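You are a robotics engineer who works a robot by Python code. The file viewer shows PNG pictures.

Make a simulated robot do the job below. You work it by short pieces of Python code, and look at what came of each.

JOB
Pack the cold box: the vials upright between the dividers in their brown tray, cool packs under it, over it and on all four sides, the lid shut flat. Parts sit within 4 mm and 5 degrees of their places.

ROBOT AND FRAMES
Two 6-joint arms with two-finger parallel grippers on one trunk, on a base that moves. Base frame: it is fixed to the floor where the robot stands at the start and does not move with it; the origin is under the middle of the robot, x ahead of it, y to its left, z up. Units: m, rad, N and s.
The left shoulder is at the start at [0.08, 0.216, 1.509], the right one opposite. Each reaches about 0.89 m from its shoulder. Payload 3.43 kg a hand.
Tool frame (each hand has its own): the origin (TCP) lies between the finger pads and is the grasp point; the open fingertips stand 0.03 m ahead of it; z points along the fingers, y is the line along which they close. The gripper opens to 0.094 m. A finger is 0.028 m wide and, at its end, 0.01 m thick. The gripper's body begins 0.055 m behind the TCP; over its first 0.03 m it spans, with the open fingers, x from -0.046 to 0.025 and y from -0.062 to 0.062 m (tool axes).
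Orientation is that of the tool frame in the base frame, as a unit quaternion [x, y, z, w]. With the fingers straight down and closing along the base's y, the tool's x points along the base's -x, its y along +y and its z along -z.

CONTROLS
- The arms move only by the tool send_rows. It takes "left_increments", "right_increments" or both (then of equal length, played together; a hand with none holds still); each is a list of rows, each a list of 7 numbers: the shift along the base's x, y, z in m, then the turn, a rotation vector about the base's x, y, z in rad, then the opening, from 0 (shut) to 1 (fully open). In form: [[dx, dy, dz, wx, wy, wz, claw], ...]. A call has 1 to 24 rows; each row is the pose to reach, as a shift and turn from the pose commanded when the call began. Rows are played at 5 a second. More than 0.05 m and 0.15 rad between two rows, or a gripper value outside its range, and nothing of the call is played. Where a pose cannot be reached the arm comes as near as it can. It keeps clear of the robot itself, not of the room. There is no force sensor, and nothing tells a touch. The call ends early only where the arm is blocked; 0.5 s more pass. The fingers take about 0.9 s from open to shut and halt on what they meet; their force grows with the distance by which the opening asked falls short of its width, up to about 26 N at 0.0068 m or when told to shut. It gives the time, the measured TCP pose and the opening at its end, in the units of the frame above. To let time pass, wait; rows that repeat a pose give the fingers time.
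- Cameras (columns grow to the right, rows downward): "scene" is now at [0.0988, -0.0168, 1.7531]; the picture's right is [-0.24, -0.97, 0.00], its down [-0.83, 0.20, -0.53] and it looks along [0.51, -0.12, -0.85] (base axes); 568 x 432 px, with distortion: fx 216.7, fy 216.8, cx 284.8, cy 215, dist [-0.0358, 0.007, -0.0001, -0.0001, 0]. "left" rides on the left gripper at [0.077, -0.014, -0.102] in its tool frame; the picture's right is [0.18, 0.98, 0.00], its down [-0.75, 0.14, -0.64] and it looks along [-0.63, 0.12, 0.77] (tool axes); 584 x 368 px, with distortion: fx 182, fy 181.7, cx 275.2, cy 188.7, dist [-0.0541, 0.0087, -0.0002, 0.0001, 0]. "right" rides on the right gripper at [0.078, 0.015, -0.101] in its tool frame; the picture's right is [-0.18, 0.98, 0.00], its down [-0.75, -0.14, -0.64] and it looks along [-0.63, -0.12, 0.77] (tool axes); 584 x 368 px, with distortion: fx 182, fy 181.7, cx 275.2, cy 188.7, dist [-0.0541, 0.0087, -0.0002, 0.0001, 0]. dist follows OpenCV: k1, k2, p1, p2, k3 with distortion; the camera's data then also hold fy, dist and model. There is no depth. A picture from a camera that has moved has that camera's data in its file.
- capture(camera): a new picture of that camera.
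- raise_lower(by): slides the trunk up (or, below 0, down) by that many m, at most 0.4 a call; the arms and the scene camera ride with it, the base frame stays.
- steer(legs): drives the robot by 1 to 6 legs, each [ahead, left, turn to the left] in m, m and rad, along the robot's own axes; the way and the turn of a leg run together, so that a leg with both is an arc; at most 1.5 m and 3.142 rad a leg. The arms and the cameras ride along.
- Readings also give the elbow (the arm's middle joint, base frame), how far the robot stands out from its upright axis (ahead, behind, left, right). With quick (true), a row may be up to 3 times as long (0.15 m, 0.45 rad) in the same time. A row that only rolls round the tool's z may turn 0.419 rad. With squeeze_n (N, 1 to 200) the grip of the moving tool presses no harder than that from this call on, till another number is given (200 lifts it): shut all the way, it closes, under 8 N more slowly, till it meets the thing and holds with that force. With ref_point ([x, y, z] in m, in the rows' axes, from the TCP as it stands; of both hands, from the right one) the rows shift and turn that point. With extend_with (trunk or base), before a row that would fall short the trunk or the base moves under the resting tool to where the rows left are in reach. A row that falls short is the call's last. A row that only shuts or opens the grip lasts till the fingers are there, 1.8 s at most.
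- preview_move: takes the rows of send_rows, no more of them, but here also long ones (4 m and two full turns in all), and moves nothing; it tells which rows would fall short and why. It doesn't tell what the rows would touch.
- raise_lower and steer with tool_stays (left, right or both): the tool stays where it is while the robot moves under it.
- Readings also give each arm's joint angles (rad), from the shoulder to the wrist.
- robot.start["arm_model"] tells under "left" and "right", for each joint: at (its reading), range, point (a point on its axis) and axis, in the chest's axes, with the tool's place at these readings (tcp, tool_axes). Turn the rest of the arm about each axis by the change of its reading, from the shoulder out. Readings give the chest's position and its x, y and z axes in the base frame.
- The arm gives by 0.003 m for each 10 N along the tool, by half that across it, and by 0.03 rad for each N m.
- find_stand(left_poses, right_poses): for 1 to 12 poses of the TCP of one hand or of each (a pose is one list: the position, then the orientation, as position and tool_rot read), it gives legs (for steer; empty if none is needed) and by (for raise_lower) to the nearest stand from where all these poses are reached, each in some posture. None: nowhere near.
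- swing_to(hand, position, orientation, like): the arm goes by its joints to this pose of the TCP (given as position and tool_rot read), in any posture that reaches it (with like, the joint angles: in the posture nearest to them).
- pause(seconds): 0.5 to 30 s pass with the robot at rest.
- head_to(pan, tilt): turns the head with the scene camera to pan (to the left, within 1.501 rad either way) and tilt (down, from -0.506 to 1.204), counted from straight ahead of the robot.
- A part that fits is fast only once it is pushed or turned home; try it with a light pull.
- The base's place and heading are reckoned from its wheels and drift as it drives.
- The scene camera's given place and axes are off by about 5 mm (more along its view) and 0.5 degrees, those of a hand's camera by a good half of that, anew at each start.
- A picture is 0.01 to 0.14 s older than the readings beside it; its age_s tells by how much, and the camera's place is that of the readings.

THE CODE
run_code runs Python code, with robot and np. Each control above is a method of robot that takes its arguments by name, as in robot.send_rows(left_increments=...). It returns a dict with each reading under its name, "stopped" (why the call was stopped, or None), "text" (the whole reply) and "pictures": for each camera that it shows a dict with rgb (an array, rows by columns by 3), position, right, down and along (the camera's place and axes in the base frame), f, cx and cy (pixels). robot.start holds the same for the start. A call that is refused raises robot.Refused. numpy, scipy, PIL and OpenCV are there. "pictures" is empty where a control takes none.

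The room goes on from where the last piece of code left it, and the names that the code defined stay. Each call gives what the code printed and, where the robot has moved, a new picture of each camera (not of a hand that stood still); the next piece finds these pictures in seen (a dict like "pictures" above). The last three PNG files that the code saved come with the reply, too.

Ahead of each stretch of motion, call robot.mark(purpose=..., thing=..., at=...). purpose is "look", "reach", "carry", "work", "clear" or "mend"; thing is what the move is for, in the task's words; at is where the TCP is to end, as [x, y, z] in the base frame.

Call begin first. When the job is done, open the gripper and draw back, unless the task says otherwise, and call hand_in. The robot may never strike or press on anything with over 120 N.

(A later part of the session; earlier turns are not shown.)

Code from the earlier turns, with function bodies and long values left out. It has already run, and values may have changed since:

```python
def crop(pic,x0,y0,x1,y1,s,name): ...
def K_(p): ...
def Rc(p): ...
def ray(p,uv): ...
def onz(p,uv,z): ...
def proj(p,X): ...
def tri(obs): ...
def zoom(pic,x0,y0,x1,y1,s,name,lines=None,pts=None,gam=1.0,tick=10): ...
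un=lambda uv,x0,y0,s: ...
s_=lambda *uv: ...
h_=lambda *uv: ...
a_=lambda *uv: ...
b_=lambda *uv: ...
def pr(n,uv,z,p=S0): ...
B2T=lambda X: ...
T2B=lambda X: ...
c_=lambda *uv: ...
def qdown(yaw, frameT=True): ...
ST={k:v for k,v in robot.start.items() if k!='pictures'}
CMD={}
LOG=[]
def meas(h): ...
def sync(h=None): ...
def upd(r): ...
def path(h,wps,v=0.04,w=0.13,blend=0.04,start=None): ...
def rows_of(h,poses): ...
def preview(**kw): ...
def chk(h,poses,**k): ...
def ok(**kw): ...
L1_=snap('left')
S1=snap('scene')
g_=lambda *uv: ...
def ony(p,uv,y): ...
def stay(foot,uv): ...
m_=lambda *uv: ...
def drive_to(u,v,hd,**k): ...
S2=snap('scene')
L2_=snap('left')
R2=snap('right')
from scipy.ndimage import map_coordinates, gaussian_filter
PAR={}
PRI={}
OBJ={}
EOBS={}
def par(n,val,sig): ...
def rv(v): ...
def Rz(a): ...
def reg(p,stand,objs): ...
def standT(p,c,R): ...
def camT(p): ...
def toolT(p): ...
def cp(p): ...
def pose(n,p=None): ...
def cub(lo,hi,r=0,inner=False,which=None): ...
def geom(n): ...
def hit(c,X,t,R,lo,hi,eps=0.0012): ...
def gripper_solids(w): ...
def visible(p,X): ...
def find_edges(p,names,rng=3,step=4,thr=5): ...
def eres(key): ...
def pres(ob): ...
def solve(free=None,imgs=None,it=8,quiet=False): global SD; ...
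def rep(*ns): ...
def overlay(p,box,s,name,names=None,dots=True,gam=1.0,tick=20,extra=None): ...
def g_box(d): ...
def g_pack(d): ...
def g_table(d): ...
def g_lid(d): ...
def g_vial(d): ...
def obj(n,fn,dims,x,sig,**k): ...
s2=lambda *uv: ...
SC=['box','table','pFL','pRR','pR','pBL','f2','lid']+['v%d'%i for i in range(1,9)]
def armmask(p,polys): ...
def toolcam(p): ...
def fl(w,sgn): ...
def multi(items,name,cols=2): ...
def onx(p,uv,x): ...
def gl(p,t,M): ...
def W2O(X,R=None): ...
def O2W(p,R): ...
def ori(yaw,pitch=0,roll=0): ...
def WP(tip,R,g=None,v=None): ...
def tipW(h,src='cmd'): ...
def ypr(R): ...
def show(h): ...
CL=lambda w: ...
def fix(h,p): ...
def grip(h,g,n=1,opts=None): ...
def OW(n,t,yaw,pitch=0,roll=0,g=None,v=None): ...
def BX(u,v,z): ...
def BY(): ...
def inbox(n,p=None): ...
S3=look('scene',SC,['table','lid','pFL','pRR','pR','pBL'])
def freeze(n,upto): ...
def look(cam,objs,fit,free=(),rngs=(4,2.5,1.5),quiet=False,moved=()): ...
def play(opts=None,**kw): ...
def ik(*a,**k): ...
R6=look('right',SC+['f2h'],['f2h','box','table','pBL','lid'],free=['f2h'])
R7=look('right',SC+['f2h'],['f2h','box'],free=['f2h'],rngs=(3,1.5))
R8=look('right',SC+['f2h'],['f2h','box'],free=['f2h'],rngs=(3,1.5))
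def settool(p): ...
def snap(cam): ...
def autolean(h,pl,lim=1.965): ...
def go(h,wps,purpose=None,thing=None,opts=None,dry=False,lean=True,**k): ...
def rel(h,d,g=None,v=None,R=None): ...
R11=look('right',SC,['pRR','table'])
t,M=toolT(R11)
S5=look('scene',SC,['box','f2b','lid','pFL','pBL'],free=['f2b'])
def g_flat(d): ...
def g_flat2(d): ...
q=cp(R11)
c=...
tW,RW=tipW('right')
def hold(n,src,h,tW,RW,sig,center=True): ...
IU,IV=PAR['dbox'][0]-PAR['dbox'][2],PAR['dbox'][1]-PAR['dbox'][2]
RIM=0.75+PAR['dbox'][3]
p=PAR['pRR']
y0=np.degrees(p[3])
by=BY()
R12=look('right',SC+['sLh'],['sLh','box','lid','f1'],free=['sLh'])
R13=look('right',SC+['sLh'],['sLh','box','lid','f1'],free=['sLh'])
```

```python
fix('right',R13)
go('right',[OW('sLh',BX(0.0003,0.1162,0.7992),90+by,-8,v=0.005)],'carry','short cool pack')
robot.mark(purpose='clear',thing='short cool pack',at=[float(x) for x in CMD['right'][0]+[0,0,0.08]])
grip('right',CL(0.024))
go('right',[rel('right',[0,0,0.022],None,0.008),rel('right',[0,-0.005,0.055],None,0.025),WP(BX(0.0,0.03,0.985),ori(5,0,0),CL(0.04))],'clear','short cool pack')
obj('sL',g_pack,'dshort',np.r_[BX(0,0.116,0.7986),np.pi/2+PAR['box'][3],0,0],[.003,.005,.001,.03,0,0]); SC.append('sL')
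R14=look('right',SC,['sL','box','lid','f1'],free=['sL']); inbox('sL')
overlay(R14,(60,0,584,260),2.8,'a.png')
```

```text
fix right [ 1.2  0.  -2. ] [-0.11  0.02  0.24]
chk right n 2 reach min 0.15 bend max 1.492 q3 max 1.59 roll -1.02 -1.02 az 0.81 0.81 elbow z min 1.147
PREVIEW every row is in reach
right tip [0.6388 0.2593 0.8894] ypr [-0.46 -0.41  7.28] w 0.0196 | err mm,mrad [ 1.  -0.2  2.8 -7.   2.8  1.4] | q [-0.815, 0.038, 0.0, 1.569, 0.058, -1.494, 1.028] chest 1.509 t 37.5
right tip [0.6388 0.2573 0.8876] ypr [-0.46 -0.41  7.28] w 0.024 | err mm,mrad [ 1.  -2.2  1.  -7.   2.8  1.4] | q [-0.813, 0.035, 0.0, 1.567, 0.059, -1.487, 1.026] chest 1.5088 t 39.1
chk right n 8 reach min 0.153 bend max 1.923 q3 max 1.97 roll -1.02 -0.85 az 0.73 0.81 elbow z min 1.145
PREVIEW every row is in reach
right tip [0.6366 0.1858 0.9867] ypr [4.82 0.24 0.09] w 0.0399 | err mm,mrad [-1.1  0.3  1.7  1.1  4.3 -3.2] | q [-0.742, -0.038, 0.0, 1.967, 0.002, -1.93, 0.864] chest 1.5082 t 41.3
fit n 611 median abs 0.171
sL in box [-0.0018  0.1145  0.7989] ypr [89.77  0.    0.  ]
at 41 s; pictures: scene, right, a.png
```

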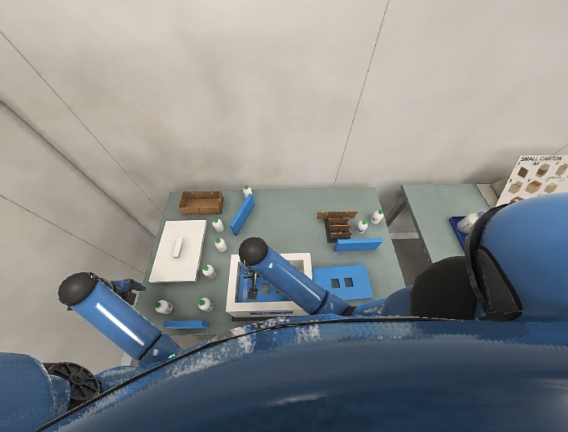

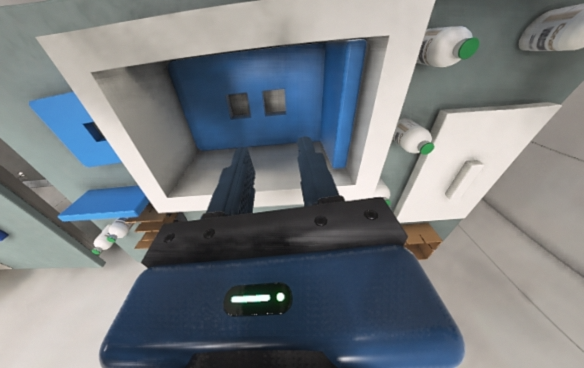

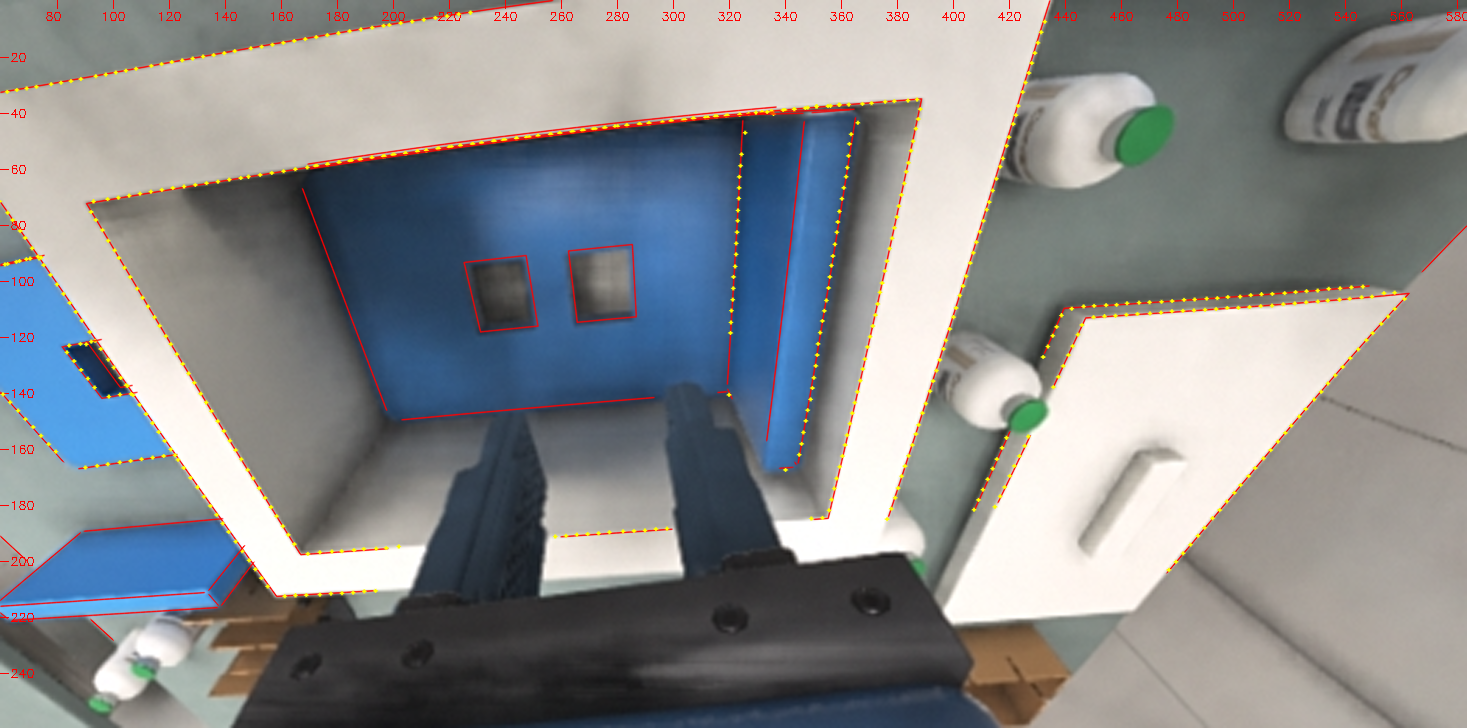

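```python
def g_tray(d):
    a,b,h,t=d[:4]
    E=[]
    # outer silhouettes only (a very small radius selects them)
    E+=cub([-a,-b,0],[a,b,h],0.0002)
    S=[([-a,-b,0],[-a+t,b,h]),([a-t,-b,0],[a,b,h]),([-a,-b,0],[a,-b+t,h]),([-a,b-t,0],[a,b,h]),([-a,-b,0],[a,b,t])]
    return E,S
par('dtray',[0.053,0.105,0.068,0.003],[.005,.005,.006,0]); obj('tray',g_tray,'dtray',[1.113,0.540,0.75,0,0,0],[.02,.02,.001,.05,0,0])
TI=[L1_,S1,S2,L2_,R2,R6,S3,S5]
for p_ in TI: p_['objs'].append('tray')
SC.append('tray')
for rng in (3,2,1.5):
    for p_ in TI: find_edges(p_,['tray'],rng=rng,step=3)
    solve(free=['tray','dtray'],imgs=[p_['id'] for p_ in TI])
solve(); rep('tray','dtray','dlong','dshort','dbox','box','sL','camright','camleft'); inbox('sL')
rep(*['im%d'%p['id'] for p in (R12,R13,R14)])
overlay(L2_,(425,115,584,225),9,'a.png'); zoom(L2_,425,115,584,225,9,'b.png',gam=0.7)
multi([(R6,(405,235,515,305),6,dict(gam=0.7)),(R2,(425,210,535,280),6,dict(gam=0.7)),(R12,(70,195,180,265),6,dict(gam=0.7)),(S5,(300,195,380,246),8,dict(gam=0.7))],'c.png')
```

```text
fit n 275 median abs 0.383
fit n 281 median abs 0.302
fit n 275 median abs 0.299
fit n 7909 median abs 0.147
tray [1.1038 0.5366 0.7497 0.0021 0.     0.    ] sd mm [1.  0.8 0.6 4.6 0.  0. ]
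dtray [0.0544 0.104  0.069  0.003 ] sd mm [0.5 0.3 0.6 0. ]
dlong [0.0189 0.2072 0.1011 0.003 ] sd mm [0.6 0.9 0.6 0. ]
dshort [0.0188 0.1465 0.1003 0.003 ] sd mm [0.2 0.3 0.4 0. ]
dbox [0.1041 0.156  0.0283 0.1844 0.0293] sd mm [0.1 0.2 0.1 0.5 0.5]
box [ 0.6381  0.1558  0.75   -0.0045  0.      0.    ] sd mm [0.4 0.4 0.  1.  0.  0. ]
sL [0.6367 0.2705 0.799  1.5621 0.     0.    ] sd mm [0.5 0.5 0.8 4.5 0.  0. ]
camright [ 0.0007  0.0026  0.0027  0.0004  0.0011 -0.0041] sd mm [0.2 0.3 0.5 0.9 0.9 1. ]
camleft [-0.0008 -0.0008  0.0026  0.0012 -0.0002  0.0023] sd mm [0.3 0.4 0.7 1.6 1.6 1.5]
sL in box [-0.002   0.1147  0.799 ] ypr [89.76  0.    0.  ]
im20 [-0.0008 -0.0009 -0.0007  0.0023  0.0002  0.0002] sd mm [0.4 0.4 0.3 1.2 0.9 0.9]
im21 [-0.0014 -0.002   0.0005 -0.0019 -0.0017 -0.0013] sd mm [0.4 0.3 0.3 1.1 0.9 0.9]
im22 [ 0.0001 -0.0005 -0.0006  0.0022  0.0013  0.0003] sd mm [0.4 0.3 0.3 1.1 0.9 0.9]
at 41 s; pictures: a.png, b.png, c.png
```

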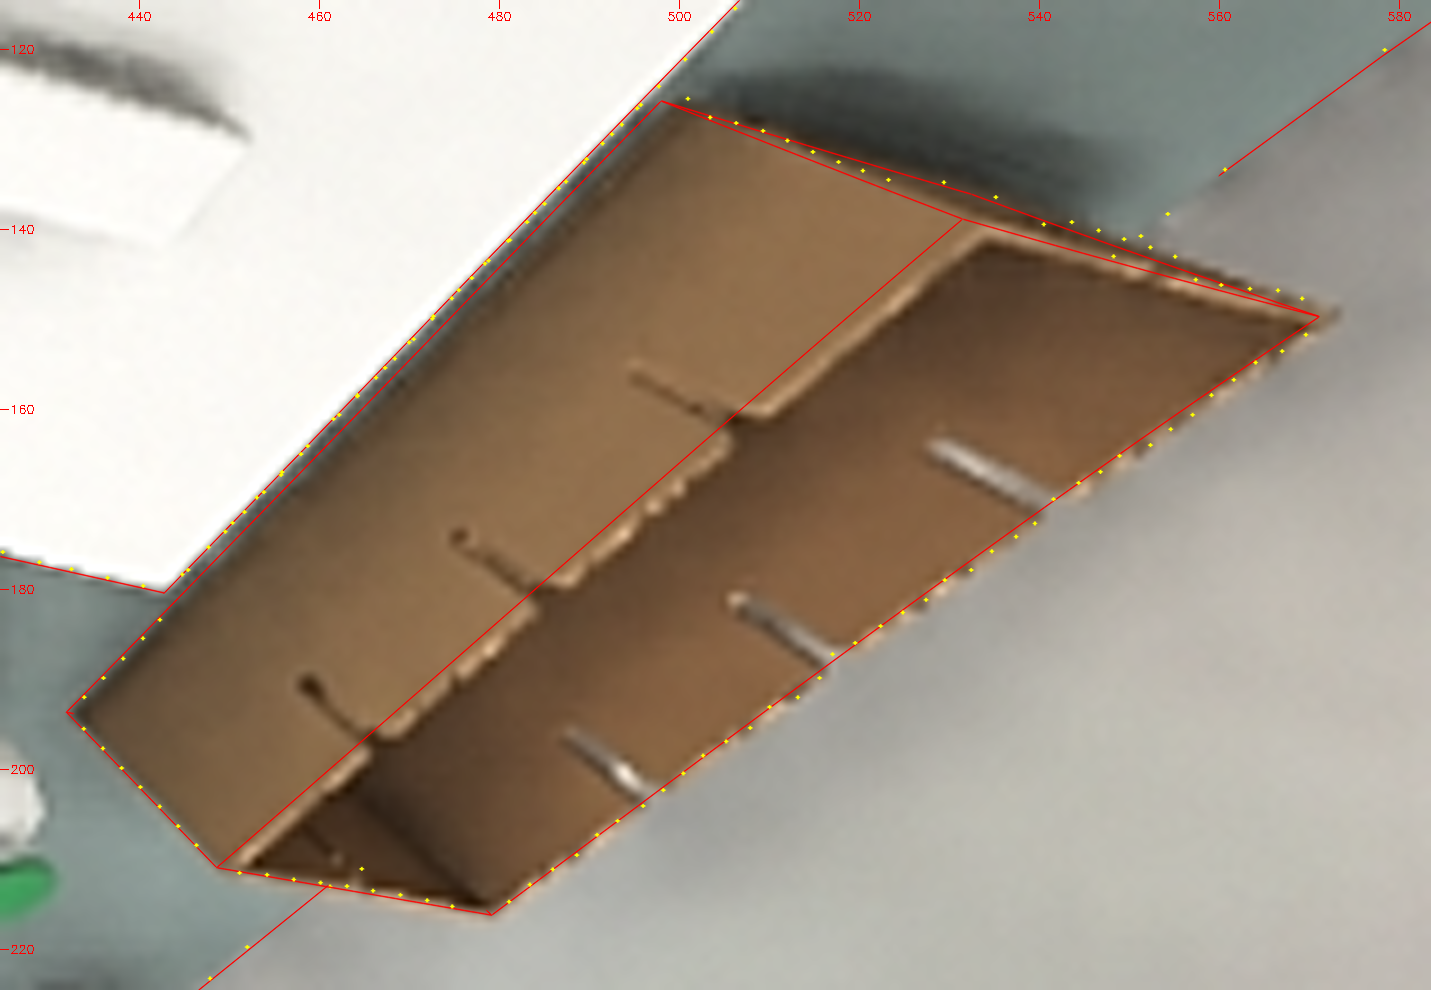

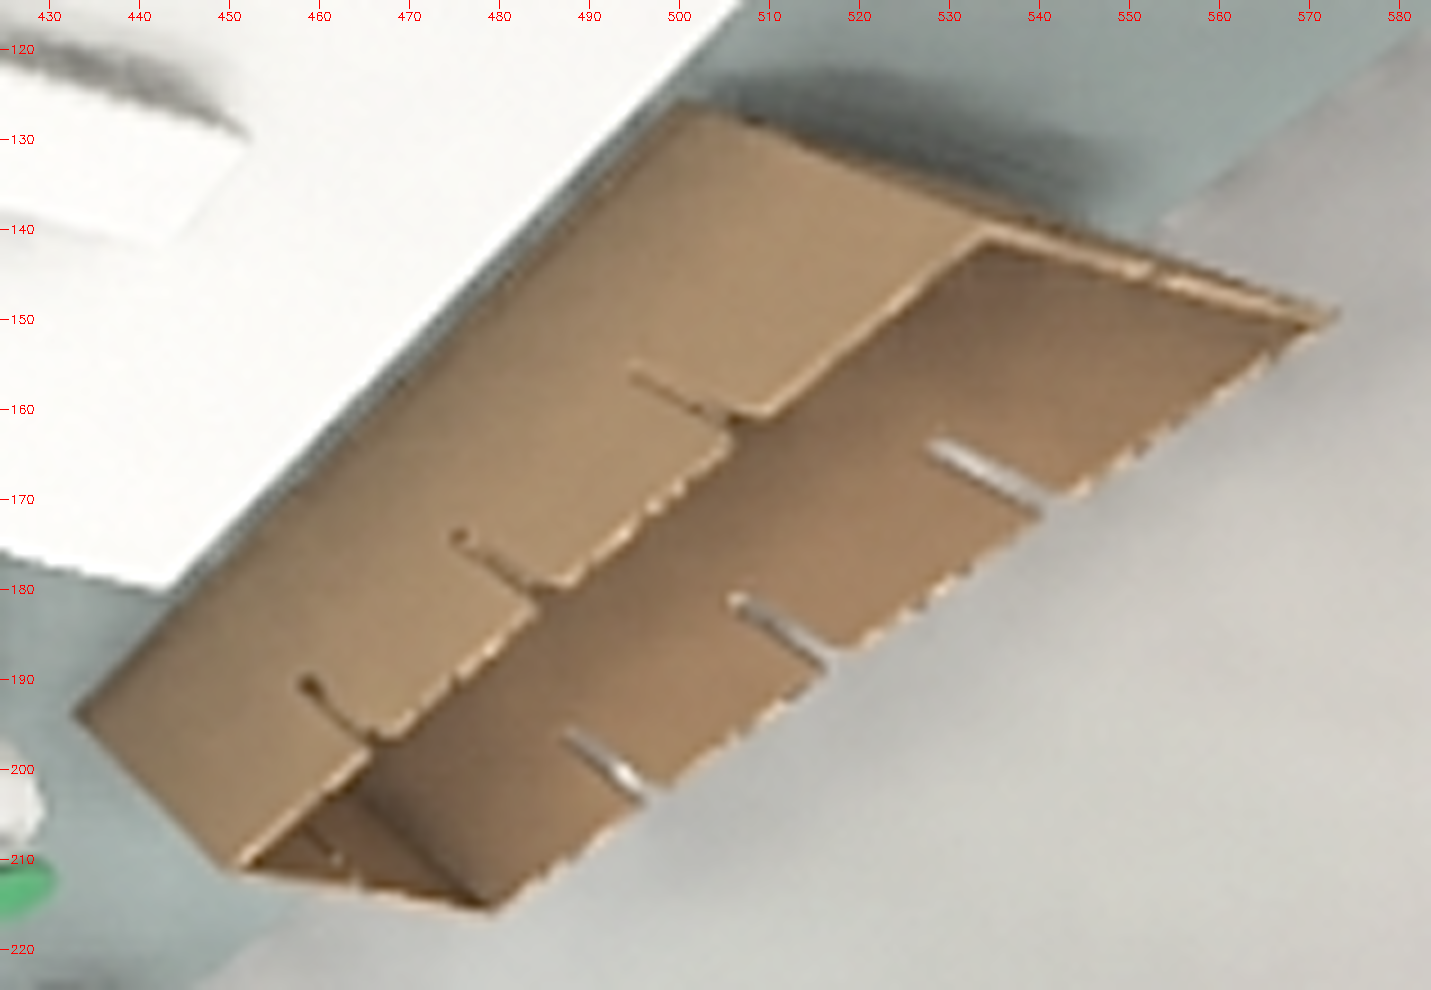

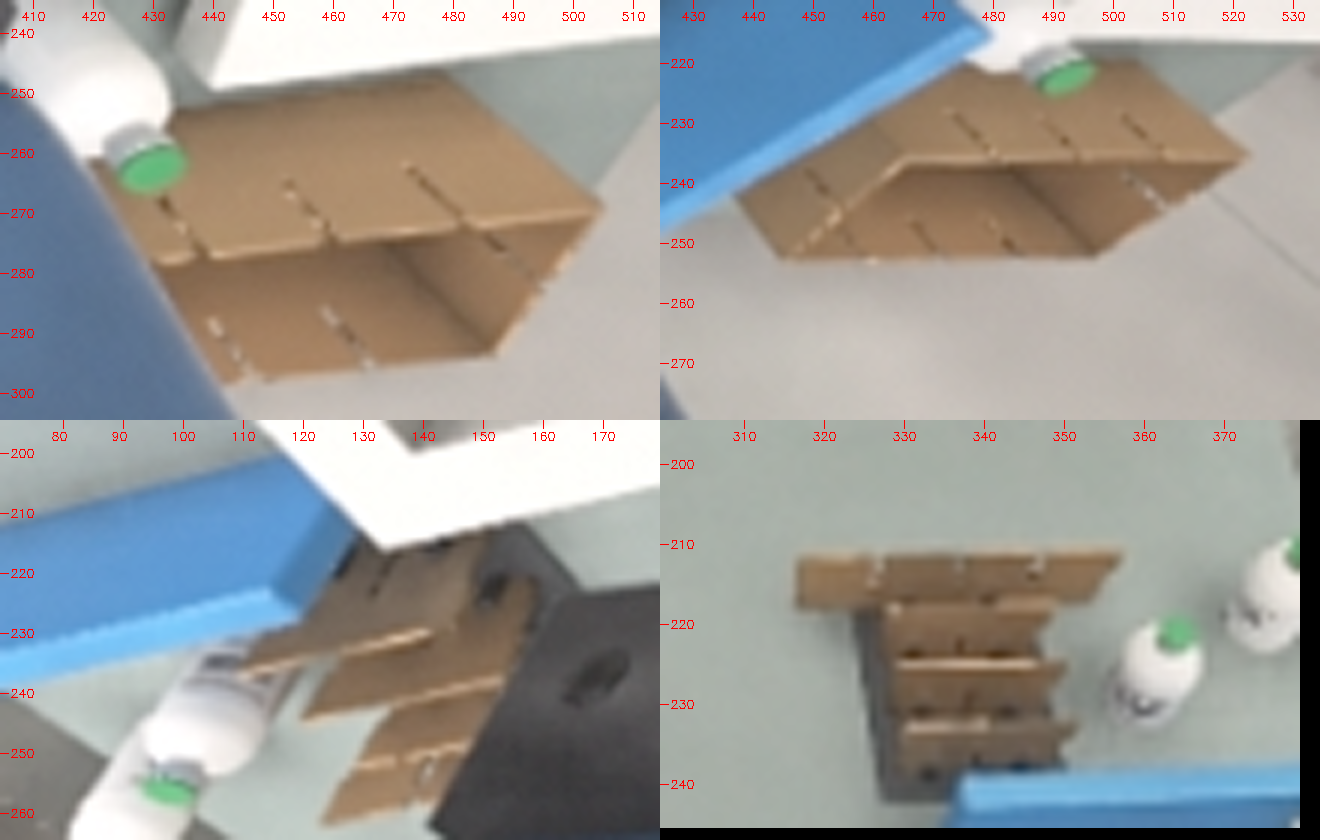

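```python
def go2(wl,wr,purpose,thing,at,opts=None,dry=False,**k):
    a=autolean('left',path('left',wl,**k)); b=autolean('right',path('right',wr,**k)); chk('left',a); chk('right',b)
    if not ok(left=a,right=b): raise RuntimeError('not in reach')
    if dry: return
    robot.mark(purpose=purpose,thing=thing,at=[float(x) for x in (a if at=='left' else b)[-1][0]])
    return play(opts=opts,left=a,right=b)
fix('right',R14)
p=PAR['pR']; q=PAR['pFL']; print(p,q)
Rr=ori(np.degrees(p[3])+90); Rl=ori(np.degrees(q[3])-90)
wr=[WP([0.72,0.05,0.985],ori(30)),WP([0.81,-0.17,0.95],ori(75)),WP([p[0],p[1],0.89],Rr),WP([p[0],p[1],0.868],Rr,None,0.02)]
wl=[WP([q[0],q[1]+0.02,0.91],Rl,CL(0.04),0.025),WP([q[0],q[1],0.88],Rl,None,0.02),WP([q[0],q[1],0.838],Rl,None,0.015)]
go2(wl,wr,'reach','short cool pack','left')
L3=look('left',SC,['pFL','box','table','lid']); rep('im%d'%L3['id']); t,M=toolT(L3); print('pack in tool',(pose('pFL')[0]+[0,0,PAR['dshort'][2]]-t)@M)
R15=look('right',SC,['pR','box','table','f1']); rep('im%d'%R15['id']); t,M=toolT(R15); print('pack in tool',(pose('pR')[0]+[0,0,PAR['dlong'][2]]-t)@M)
overlay(L3,(60,0,584,260),2.6,'a.png'); zoom(R15,0,0,330,260,4.4,'b.png',gam=0.8,tick=20)
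```

```text
fix right [-1.4  0.8  0.4] [-0.15  0.31  0.07]
[ 0.8248 -0.2472  0.7508  0.0069  0.      0.    ] [0.507  0.4911 0.7518 0.0022 0.     0.    ]
chk left n 11 reach min 0.199 bend max 1.953 q3 max 2.06 roll -2.45 -2.35 az 0.57 0.7 elbow z min 1.144
chk right n 15 reach min 0.102 bend max 1.93 q3 max 2.04 roll -0.73 1.99 az -0.61 0.67 elbow z min 1.144
PREVIEW left hand would fall short: row 5, 6, 7, 8, 9, 10, 11, 12, 13, 14, 15 (row 5: the arm would meet the robot's body; short by 0.023 m and 0.0 rad; no clear posture reaches the last pose from here; it does with the base 0.0 m ahead and 0.1 to the left; it does with the tool turned by [0.087, 0.244, 0.0] rad about the base axes; with extend_with the robot looks for a place from which the rows are in reach)
Traceback (most recent call last):
  File "code34", line 13, in <module>
    go2(wl,wr,'reach','short cool pack','left')
    ~~~^^^^^^^^^^^^^^^^^^^^^^^^^^^^^^^^^^^^^^^^
  File "code34", line 4, in go2
    if not ok(left=a,right=b): raise RuntimeError('not in reach')
                               ^^^^^^^^^^^^^^^^^^^^^^^^^^^^^^^^^^
RuntimeError: not in reach
at 41 s; pictures: scene
```

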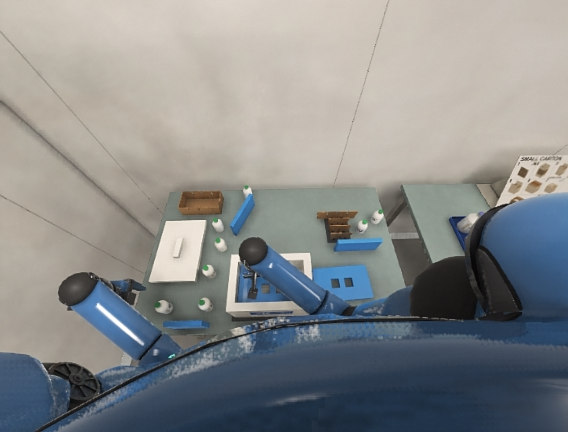

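```python
for pit in (-12,-16,-20):
    Rl=ori(np.degrees(q[3])-90,pit)
    wl=[WP([q[0]+0.01,q[1]+0.035,0.91],Rl,CL(0.04),0.025),WP([q[0],q[1]+0.005,0.88],Rl,None,0.02),WP([q[0],q[1],0.8385],Rl,None,0.015)]
    if ok(left=autolean('left',path('left',wl))): break
print(pit)
go2(wl,wr,'reach','short cool pack','left')
L3=look('left',SC,['pFL','box','table','lid']); rep('im%d'%L3['id']); t,M=toolT(L3); print('pack in tool',(pose('pFL')[0]+[0,0,PAR['dshort'][2]]-t)@M)
R15=look('right',SC,['pR','box','table','f1']); rep('im%d'%R15['id']); t,M=toolT(R15); print('pack in tool',(pose('pR')[0]+[0,0,PAR['dlong'][2]]-t)@M)
overlay(L3,(60,0,584,260),2.6,'a.png'); zoom(R15,0,0,330,260,4.4,'b.png',gam=0.8,tick=20)
```

```text
lean deg [0.2 0.  0.  0.  0.  0.  0.  0.  0.  0.  0. ]
PREVIEW left hand would fall short: row 8, 9, 10, 11 (row 8: the arm would meet the robot's body; short by 0.01 m and 0.0 rad; another posture of the arm reaches the last pose; with extend_with the robot looks for a place from which the rows are in reach)
lean deg [0.7 0.  0.  0.  0.  0.  0.  0.  0.  0.  0. ]
PREVIEW every row is in reach
-16
lean deg [0.7 0.  0.  0.  0.  0.  0.  0.  0.  0.  0. ]
chk left n 11 reach min 0.167 bend max 1.964 q3 max 2.04 roll -2.53 -2.46 az 0.72 0.79 elbow z min 1.144
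chk right n 15 reach min 0.102 bend max 1.93 q3 max 2.04 roll -0.73 1.99 az -0.61 0.67 elbow z min 1.144
PREVIEW every row is in reach
left tip [0.5103 0.4903 0.8373] ypr [-89.66 -15.87  -0.42] w 0.0395 | err mm,mrad [ 3.3 -0.8 -1.2  2.2  7.   1.8] | q [0.745, -0.215, 0.0, 1.637, 0.155, -1.651, -2.522] chest 1.5082 t 44.7
right tip [ 0.8268 -0.2468  0.8672] ypr [90.62 -0.37 -0.27] w 0.0399 | err mm,mrad [ 2.   0.3 -0.8  6.5 -4.6  3.9] | q [0.613, 0.178, 0.0, 1.332, 0.007, -1.506, -1.988] chest 1.5082 t 44.7
fit n 249 median abs 0.187
im23 [-0.0009 -0.004   0.0006  0.0024  0.005   0.0002] sd mm [0.1 0.2 0.3 1.2 0.8 0.8]
pack in tool [-0.0069 -0.002   0.0129]
fit n 318 median abs 0.272
im24 [-0.0027 -0.0014 -0.0007  0.0006  0.0022 -0.0031] sd mm [0.1 0.4 0.2 1.4 0.6 0.9]
pack in tool [-0.0034  0.0028  0.0444]
at 45 s; pictures: scene, right, left, a.png, b.png
```

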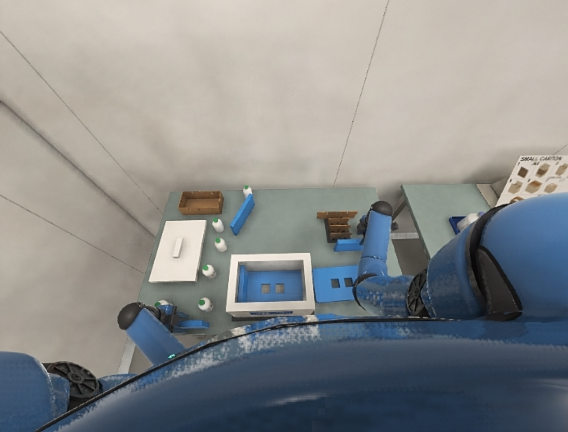

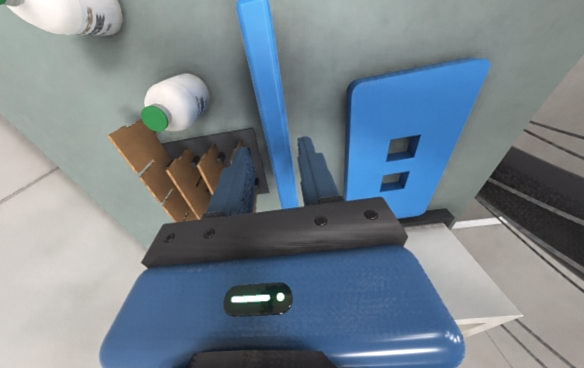

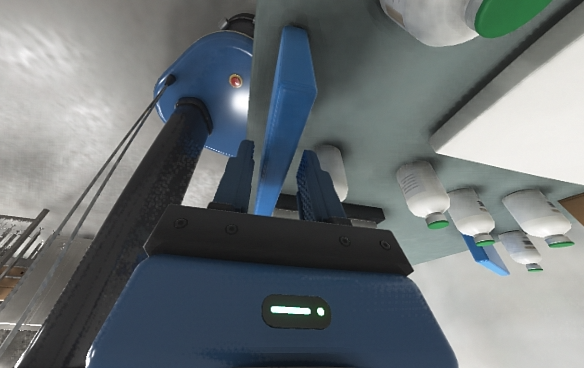

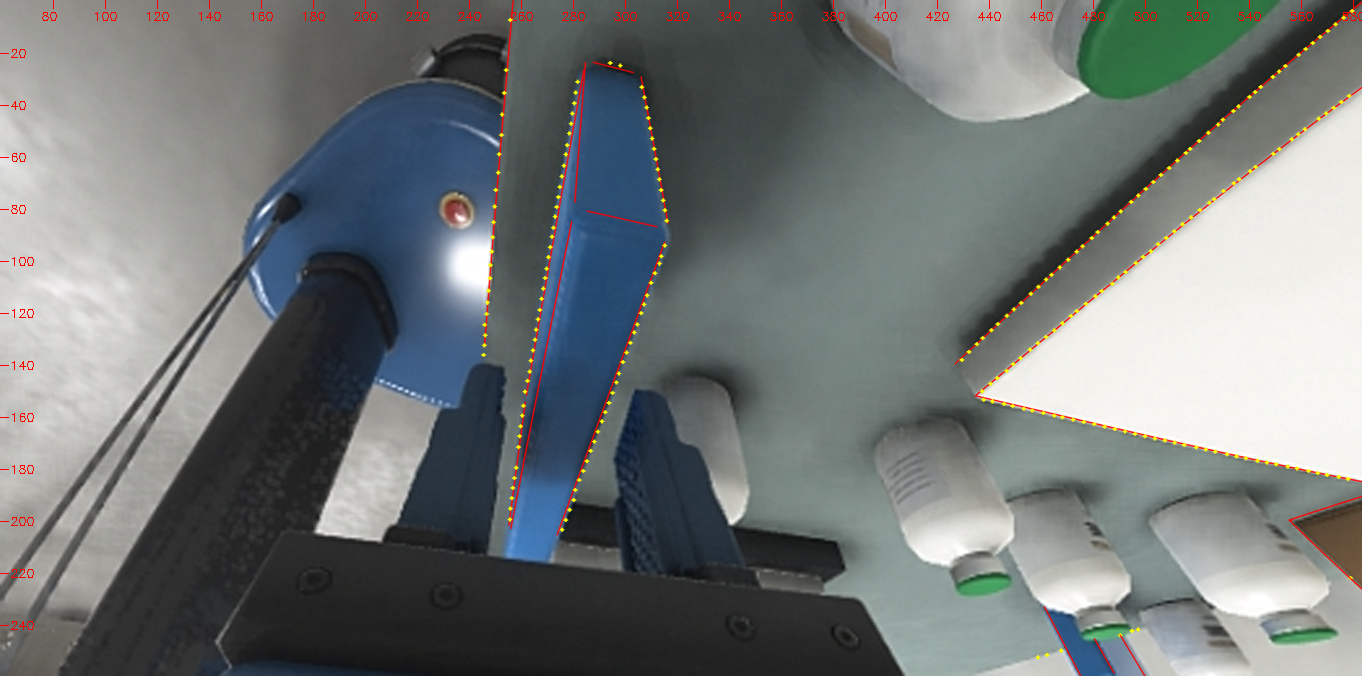

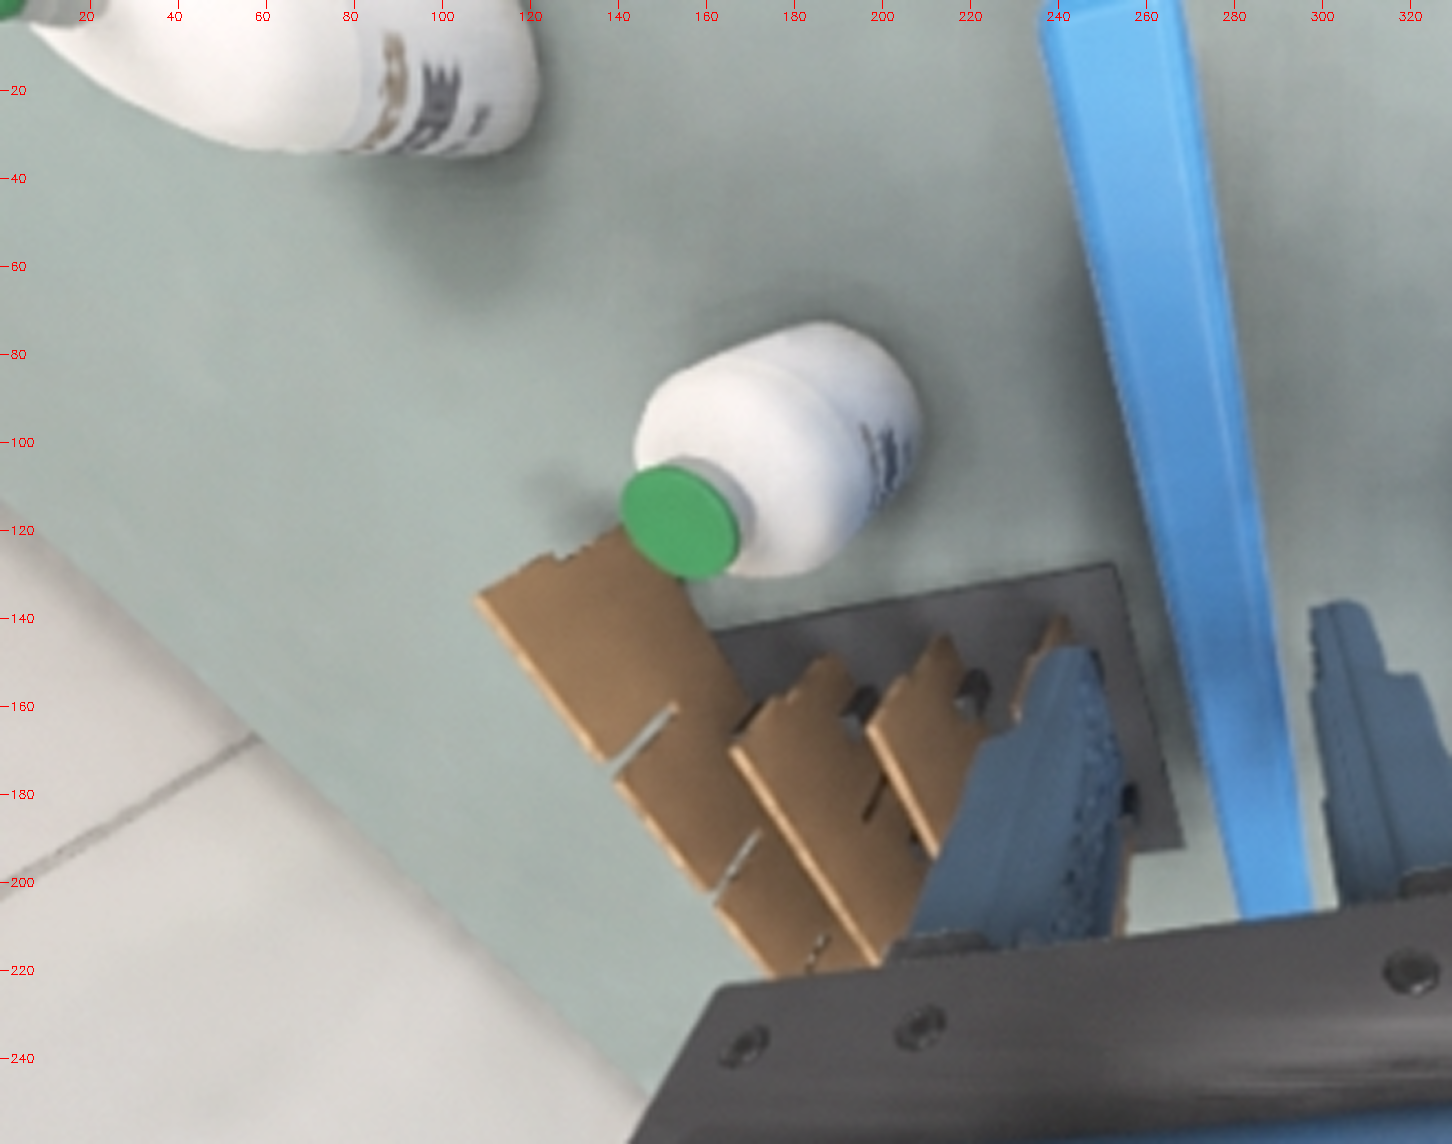

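```python
def reg(p,stand,objs):
    p['stand']=stand; p['objs']=list(objs); p['Rc']=Rc(p)
    if 'im%d'%p['id'] not in PAR: par('im%d'%p['id'],np.zeros(6),[0.0018]*3+[0.003]*3 if p['cam']!='scene' else [0.001]*3+[0.002]*3)
    p['f32']=gaussian_filter(p['rgb'].astype(float),(0.6,0.6,0))
for p_ in LOG:
    if p_['cam']!='scene' and 'im%d'%p_['id'] in PRI: PRI['im%d'%p_['id']][1][:]=[0.0018]*3+[0.003]*3
solve(); rep('box','dbox','dshort','dlong','pFL','pR','table','camleft','camright','dtip','im23','im24')
IU,IV=PAR['dbox'][0]-PAR['dbox'][2],PAR['dbox'][1]-PAR['dbox'][2]; RIM=0.75+PAR['dbox'][3]; FLO=0.75+PAR['dbox'][4]+0.0195; by=BY()
fix('left',L3); fix('right',R15)
q=PAR['pFL']; top=q[2]+PAR['dshort'][2]; Rl=ori(np.degrees(q[3])-90,-16)
go('left',[WP([q[0],q[1],top-0.013],Rl,None,0.01)],'reach','short cool pack')
tW,RW=tipW('left'); grip('left',0)
hold('sRh','pFL','left',tW,RW,[.002,.0007,.002,.01,.01,.02])
y0=np.degrees(q[3])
go('left',[OW('sRh',[q[0]+0.003,q[1]+0.003,0.87],y0,v=0.035),OW('sRh',[0.58,0.47,0.945],y0+25),OW('sRh',[0.66,0.32,0.958],y0+65),OW('sRh',BX(0.01,-0.03,0.958),90+by,5),OW('sRh',BX(0,-0.105,0.945),90+by,8,v=0.025)],'carry','short cool pack')
L4=look('left',SC+['sRh'],['sRh','box','f1','sL'],free=['sRh'])
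rep('im%d'%L4['id'],'sRh'); inbox('sRh',L4)
overlay(L4,(60,0,584,260),2.8,'a.png')
```

```text
fit n 8476 median abs 0.148
box [ 0.638   0.1557  0.75   -0.005   0.      0.    ] sd mm [0.5 0.5 0.  1.3 0.  0. ]
dbox [0.1041 0.156  0.0282 0.1841 0.0289] sd mm [0.2 0.3 0.1 0.5 0.6]
dshort [0.0188 0.1465 0.1004 0.003 ] sd mm [0.1 0.4 0.4 0. ]
dlong [0.0194 0.2062 0.1007 0.003 ] sd mm [0.2 0.7 0.4 0. ]
pFL [0.5073 0.492  0.7517 0.003  0.     0.    ] sd mm [0.8 0.9 0.5 2.  0.  0. ]
pR [ 0.8237 -0.2468  0.7513  0.0039  0.      0.    ] sd mm [0.8 0.8 0.6 2.4 0.  0. ]
table [ 0.8433  0.1525  0.7498 -0.006   0.      0.    ] sd mm [0.7 0.7 0.5 1.3 0.  0. ]
camleft [-0.0009 -0.0011  0.0027  0.0005  0.0001  0.0032] sd mm [0.3 0.4 0.8 1.6 1.7 1.5]
camright [ 0.0008  0.0026  0.0026  0.0004  0.0007 -0.0038] sd mm [0.2 0.4 0.6 1.  1.1 1.2]
dtip [0.0133 0.0317 0.0466] sd mm [0.1 0.6 0.2]
im23 [-0.0002 -0.0047  0.0005  0.0023  0.0031  0.0011] sd mm [0.8 0.7 0.8 1.9 1.8 1.6]
im24 [-0.0018 -0.0022 -0.0007 -0.001   0.0008 -0.0012] sd mm [0.8 0.8 0.7 2.  1.4 1.6]
fix left [ 2.3  2.6 -5.3] [ 0.22  0.22 -0.24]
fix right [ 2.  -3.7 -2. ] [ 0.2  -0.22 -0.35]
chk left n 1 reach min 0.168 bend max 1.657 q3 max 1.65 roll -2.53 -2.53 az 0.75 0.75 elbow z min 1.147
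PREVIEW every row is in reach
left tip [0.508  0.4882 0.8425] ypr [-89.83 -16.37   0.1 ] w 0.0395 | err mm,mrad [ 0.7 -3.8  3.5 -6.5 -1.8  0.5] | q [0.754, -0.225, 0.0, 1.663, 0.166, -1.67, -2.531] chest 1.5082 t 45.2
left tip [0.508  0.4896 0.8421] ypr [-89.82 -16.46   0.03] w 0.0195 | err mm,mrad [ 0.7 -2.3  3.1 -8.1 -0.6  0.4] | q [0.756, -0.223, 0.0, 1.66, 0.166, -1.67, -2.532] chest 1.5082 t 46.0
sRh [0.0241 0.     0.114 ]
lean deg [0.  0.  1.7 3.7 5.7 7.3 8.  6.  4.  2.  0.  0.  0.  0.  0.  0.  0.  0.  0.  0.  0. ]
chk left n 21 reach min 0.185 bend max 1.965 q3 max 2.33 roll -2.52 0.82 az -1.05 0.75 elbow z min 1.144
PREVIEW left hand would fall short: row 3, 4, 5, 6, 7, 8, 9, 10, 11, 12, 13, 14, 15, 16, 17, 18, 19, 20, 21 (row 3: the arm would meet the robot's body; short by 0.025 m and 0.017 rad; no clear posture reaches the last pose from here; it does with the base -0.071 m ahead and 0.071 to the left; it does with the tool turned by [-0.244, 0.07, -0.07] rad about the base axes; with extend_with the robot looks for a place from which the rows are in reach)
[(1.826, 0.213), (1.904, 0.244), (1.962, 0.273), (1.965, 0.295), (1.963, 0.313), (1.965, 0.329), (1.963, 0.336), (1.931, 0.341), (1.904, 0.345), (1.89, 0.344), (1.85, 0.344), (1.824, 0.343), (1.806, 0.342), (1.8, 0.337), (1.803, 0.327), (1.813, 0.313), (1.808, 0.299), (1.784, 0.287), (1.758, 0.274), (1.748, 0.269)]
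Traceback (most recent call last):
  File "code36", line 16, in <module>
    go('left',[OW('sRh',[q[0]+0.003,q[1]+0.003,0.87],y0,v=0.035),OW('sRh',[0.58,0.47,0.945],y0+25),OW('sRh',[0.66,0.32,0.958],y0+65),OW('sRh',BX(0.01,-0.03,0.958),90+by,5),OW('sRh',BX(0,-0.105,0.945),90+by,8,v=0.025)],'carry','short cool pack')
    ~~^^^^^^^^^^^^^^^^^^^^^^^^^^^^^^^^^^^^^^^^^^^^^^^^^^^^^^^^^^^^^^^^^^^^^^^^^^^^^^^^^^^^^^^^^^^^^^^^^^^^^^^^^^^^^^^^^^^^^^^^^^^^^^^^^^^^^^^^^^^^^^^^^^^^^^^^^^^^^^^^^^^^^^^^^^^^^^^^^^^^^^^^^^^^^^^^^^^^^^^^^^^^^^^^^^^^^^^^^^^^^^^^^^^^^^^^^^^^^^
  File "code26", line 19, in go
    print([ (i['bend'],i['reach']) for i in I]); raise RuntimeError('not in reach')
                                                 ^^^^^^^^^^^^^^^^^^^^^^^^^^^^^^^^^^
RuntimeError: not in reach
at 46 s; pictures: scene, left
```

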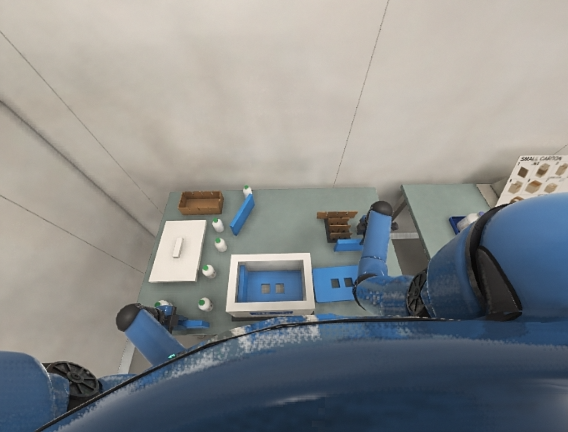

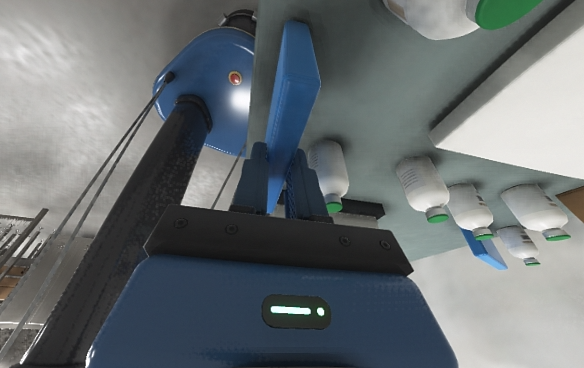

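```python
def elb_y(h,I):
    bx,by_,bh=ST['robot x, y, heading']; return min(abs((Rz(-bh)@(i['elbow']-[bx,by_,0]))[1]) for i in I)
def chk(h,poses,**k):
    I=[ik(h,p,R,**k) for p,R,g in poses]
    print('chk',h,'n',len(I),'reach',min(i['reach'] for i in I),'bend',max(i['bend'] for i in I),'roll',min(i['roll'] for i in I),max(i['roll'] for i in I),'elbow z',min(i['elbow'][2] for i in I),'elbow y',round(elb_y(h,I),3))
go('left',[OW('sRh',[q[0],q[1]+0.004,0.765],y0,v=0.02),OW('sRh',[q[0]+0.002,q[1]+0.065,0.868],y0,v=0.035),OW('sRh',[0.60,0.57,0.92],y0+15),OW('sRh',[0.70,0.42,0.958],y0+50),OW('sRh',[0.70,0.27,0.960],y0+75),OW('sRh',BX(0.01,-0.03,0.958),90+by,5),OW('sRh',BX(0,-0.105,0.945),90+by,8,v=0.025)],'carry','short cool pack')
L4=look('left',SC+['sRh'],['sRh','box','f1','sL'],free=['sRh'])
rep('im%d'%L4['id'],'sRh'); inbox('sRh',L4)
overlay(L4,(60,0,584,260),2.8,'a.png')
```

```text
lean deg [0.  0.2 2.2 4.2 6.2 8.3 9.4 8.3 6.2 4.2 2.2 0.2 0.  0.  0.  0.  0.  0.  0.  0.  0.  0.  0. ]
chk left n 23 reach 0.176 bend 1.964 roll -2.59 0.82 elbow z 1.144 elbow y 0.186
PREVIEW left hand would fall short: row 23 (row 23: the arm would meet the robot's body; short by 0.003 m and 0.0 rad; no clear posture reaches the last pose from here; it does with the base -0.071 m ahead and 0.071 to the left; it does with the tool turned by [-0.244, 0.07, -0.07] rad about the base axes; with extend_with the robot looks for a place from which the rows are in reach)
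[(1.788, 0.193), (1.857, 0.213), (1.925, 0.231), (1.964, 0.244), (1.963, 0.249), (1.963, 0.251), (1.964, 0.26), (1.959, 0.271), (1.95, 0.279), (1.943, 0.285), (1.938, 0.289), (1.899, 0.301), (1.859, 0.31), (1.833, 0.314), (1.823, 0.314), (1.817, 0.315), (1.815, 0.314), (1.817, 0.308), (1.808, 0.299), (1.784, 0.287), (1.759, 0.274), (1.748, 0.269)]
Traceback (most recent call last):
  File "code37", line 7, in <module>
    go('left',[OW('sRh',[q[0],q[1]+0.004,0.765],y0,v=0.02),OW('sRh',[q[0]+0.002,q[1]+0.065,0.868],y0,v=0.035),OW('sRh',[0.60,0.57,0.92],y0+15),OW('sRh',[0.70,0.42,0.958],y0+50),OW('sRh',[0.70,0.27,0.960],y0+75),OW('sRh',BX(0.01,-0.03,0.958),90+by,5),OW('sRh',BX(0,-0.105,0.945),90+by,8,v=0.025)],'carry','short cool pack')
    ~~^^^^^^^^^^^^^^^^^^^^^^^^^^^^^^^^^^^^^^^^^^^^^^^^^^^^^^^^^^^^^^^^^^^^^^^^^^^^^^^^^^^^^^^^^^^^^^^^^^^^^^^^^^^^^^^^^^^^^^^^^^^^^^^^^^^^^^^^^^^^^^^^^^^^^^^^^^^^^^^^^^^^^^^^^^^^^^^^^^^^^^^^^^^^^^^^^^^^^^^^^^^^^^^^^^^^^^^^^^^^^^^^^^^^^^^^^^^^^^^^^^^^^^^^^^^^^^^^^^^^^^^^^^^^^^^^^^^^^^^^^^^^^^^^^^^^^^^^^^^^^^^^^^^^^^^^^^^^
  File "code26", line 19, in go
    print([ (i['bend'],i['reach']) for i in I]); raise RuntimeError('not in reach')
                                                 ^^^^^^^^^^^^^^^^^^^^^^^^^^^^^^^^^^
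RuntimeError: not in reach
at 46 s; pictures: scene
```

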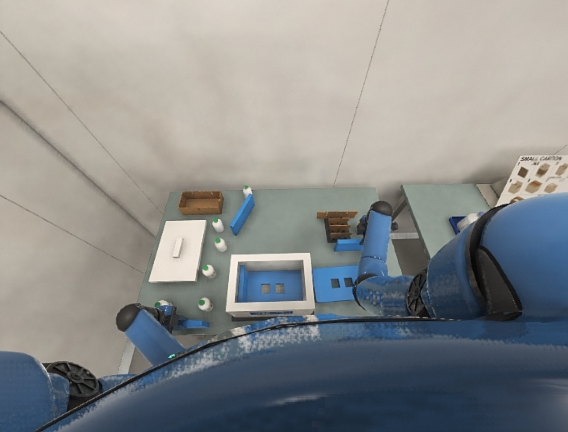

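```python
pre=[OW('sRh',[q[0],q[1]+0.004,0.765],y0,v=0.02),OW('sRh',[q[0]+0.002,q[1]+0.065,0.868],y0,v=0.035),OW('sRh',[0.60,0.57,0.92],y0+15),OW('sRh',[0.70,0.42,0.958],y0+50),OW('sRh',[0.70,0.27,0.960],y0+75),OW('sRh',BX(0.01,-0.02,0.958),90+by,7)]
for name,tail in dict(a=[(-0.095,0.945,10)],b=[(-0.085,0.945,10),(-0.09,0.86,10)],c=[(-0.085,0.945,10),(-0.09,0.86,10),(-0.1175,0.80,8)],d=[(-0.085,0.945,10),(-0.09,0.86,10),(-0.1175,0.80,8),(-0.1175,0.84,8)]).items():
    pl=autolean('left',path('left',pre+[OW('sRh',BX(0,v,z),90+by,t) for v,z,t in tail])); print(name,len(pl),ik('left',*pl[-1][:2])); preview(left=pl)
```

```text
lean deg [0.  0.  2.  4.  6.  8.  9.4 8.5 6.5 4.5 2.5 0.5 0.  0.  0.  0.  0.  0.  0.  0.  0.  0. ]
a 22 {'reach': 0.28, 'bend': 1.717, 'az': -1.0, 'q1': -0.06, 'q3': 2.1, 'roll': 0.79, 'elbow': array([0.45 , 0.197, 1.144])}
PREVIEW every row is in reach
lean deg [0.  0.  2.  4.  6.  8.  9.4 8.7 6.7 4.7 2.7 0.7 0.  0.  0.  0.  0.  0.  0.  0.  0.  0.  0.  0. ]
b 24 {'reach': 0.224, 'bend': 1.444, 'az': -0.99, 'q1': -0.12, 'q3': 1.89, 'roll': 0.8, 'elbow': array([0.44 , 0.217, 1.144])}
PREVIEW every row is in reach
lean deg [0.  0.4 2.4 4.4 6.4 8.3 9.4 8.  6.  4.  2.  0.  0.  0.  0.  0.  0.  0.  0.  0.  0.  0.  0.  0.  0. ]
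c 25 {'reach': 0.161, 'bend': 1.295, 'az': -1.07, 'q1': -0.04, 'q3': 1.62, 'roll': 0.9, 'elbow': array([0.452, 0.19 , 1.144])}
PREVIEW left hand would fall short: row 23, 24 (row 23: the arm would meet the robot's body; short by 0.017 m and 0.0 rad; no clear posture reaches the last pose from here; it does with the base -0.1 m ahead and 0.0 to the left; it does with the tool turned by [-0.244, 0.07, -0.07] rad about the base axes; with extend_with the robot looks for a place from which the rows are in reach)
lean deg [0.  0.4 2.4 4.4 6.4 8.3 9.4 8.  6.  4.  2.  0.  0.  0.  0.  0.  0.  0.  0.  0.  0.  0.  0.  0.  0.  0. ]
d 26 {'reach': 0.191, 'bend': 1.419, 'az': -1.07, 'q1': -0.05, 'q3': 1.75, 'roll': 0.88, 'elbow': array([0.451, 0.192, 1.144])}
PREVIEW left hand would fall short: row 22, 23, 24 (row 22: the arm would meet the robot's body; short by 0.015 m and 0.0 rad; no clear posture reaches the last pose from here; it does with the base -0.1 m ahead and 0.0 to the left; it does with the tool turned by [-0.244, 0.07, -0.07] rad about the base axes; with extend_with the robot looks for a place from which the rows are in reach)
at 46 s; pictures: scene
```

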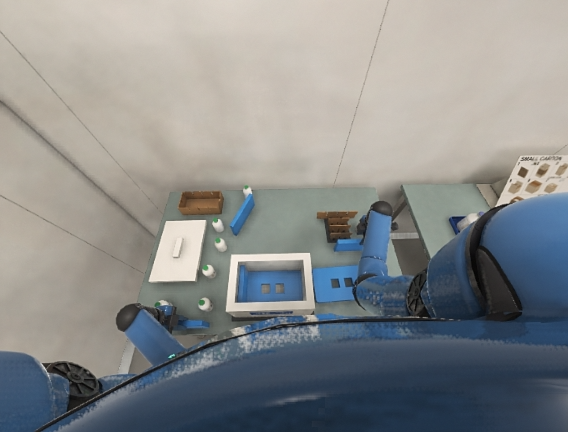

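```python
multi([(R15,(440,70,584,368),3,dict(gam=0.7,tick=20)),(L3,(140,0,300,298),3,dict(gam=0.6,tick=20)),(R12,(60,0,200,60),3,dict(gam=0.7,tick=20))],'a.png',3)
```

```text
at 46 s; pictures: a.png
```

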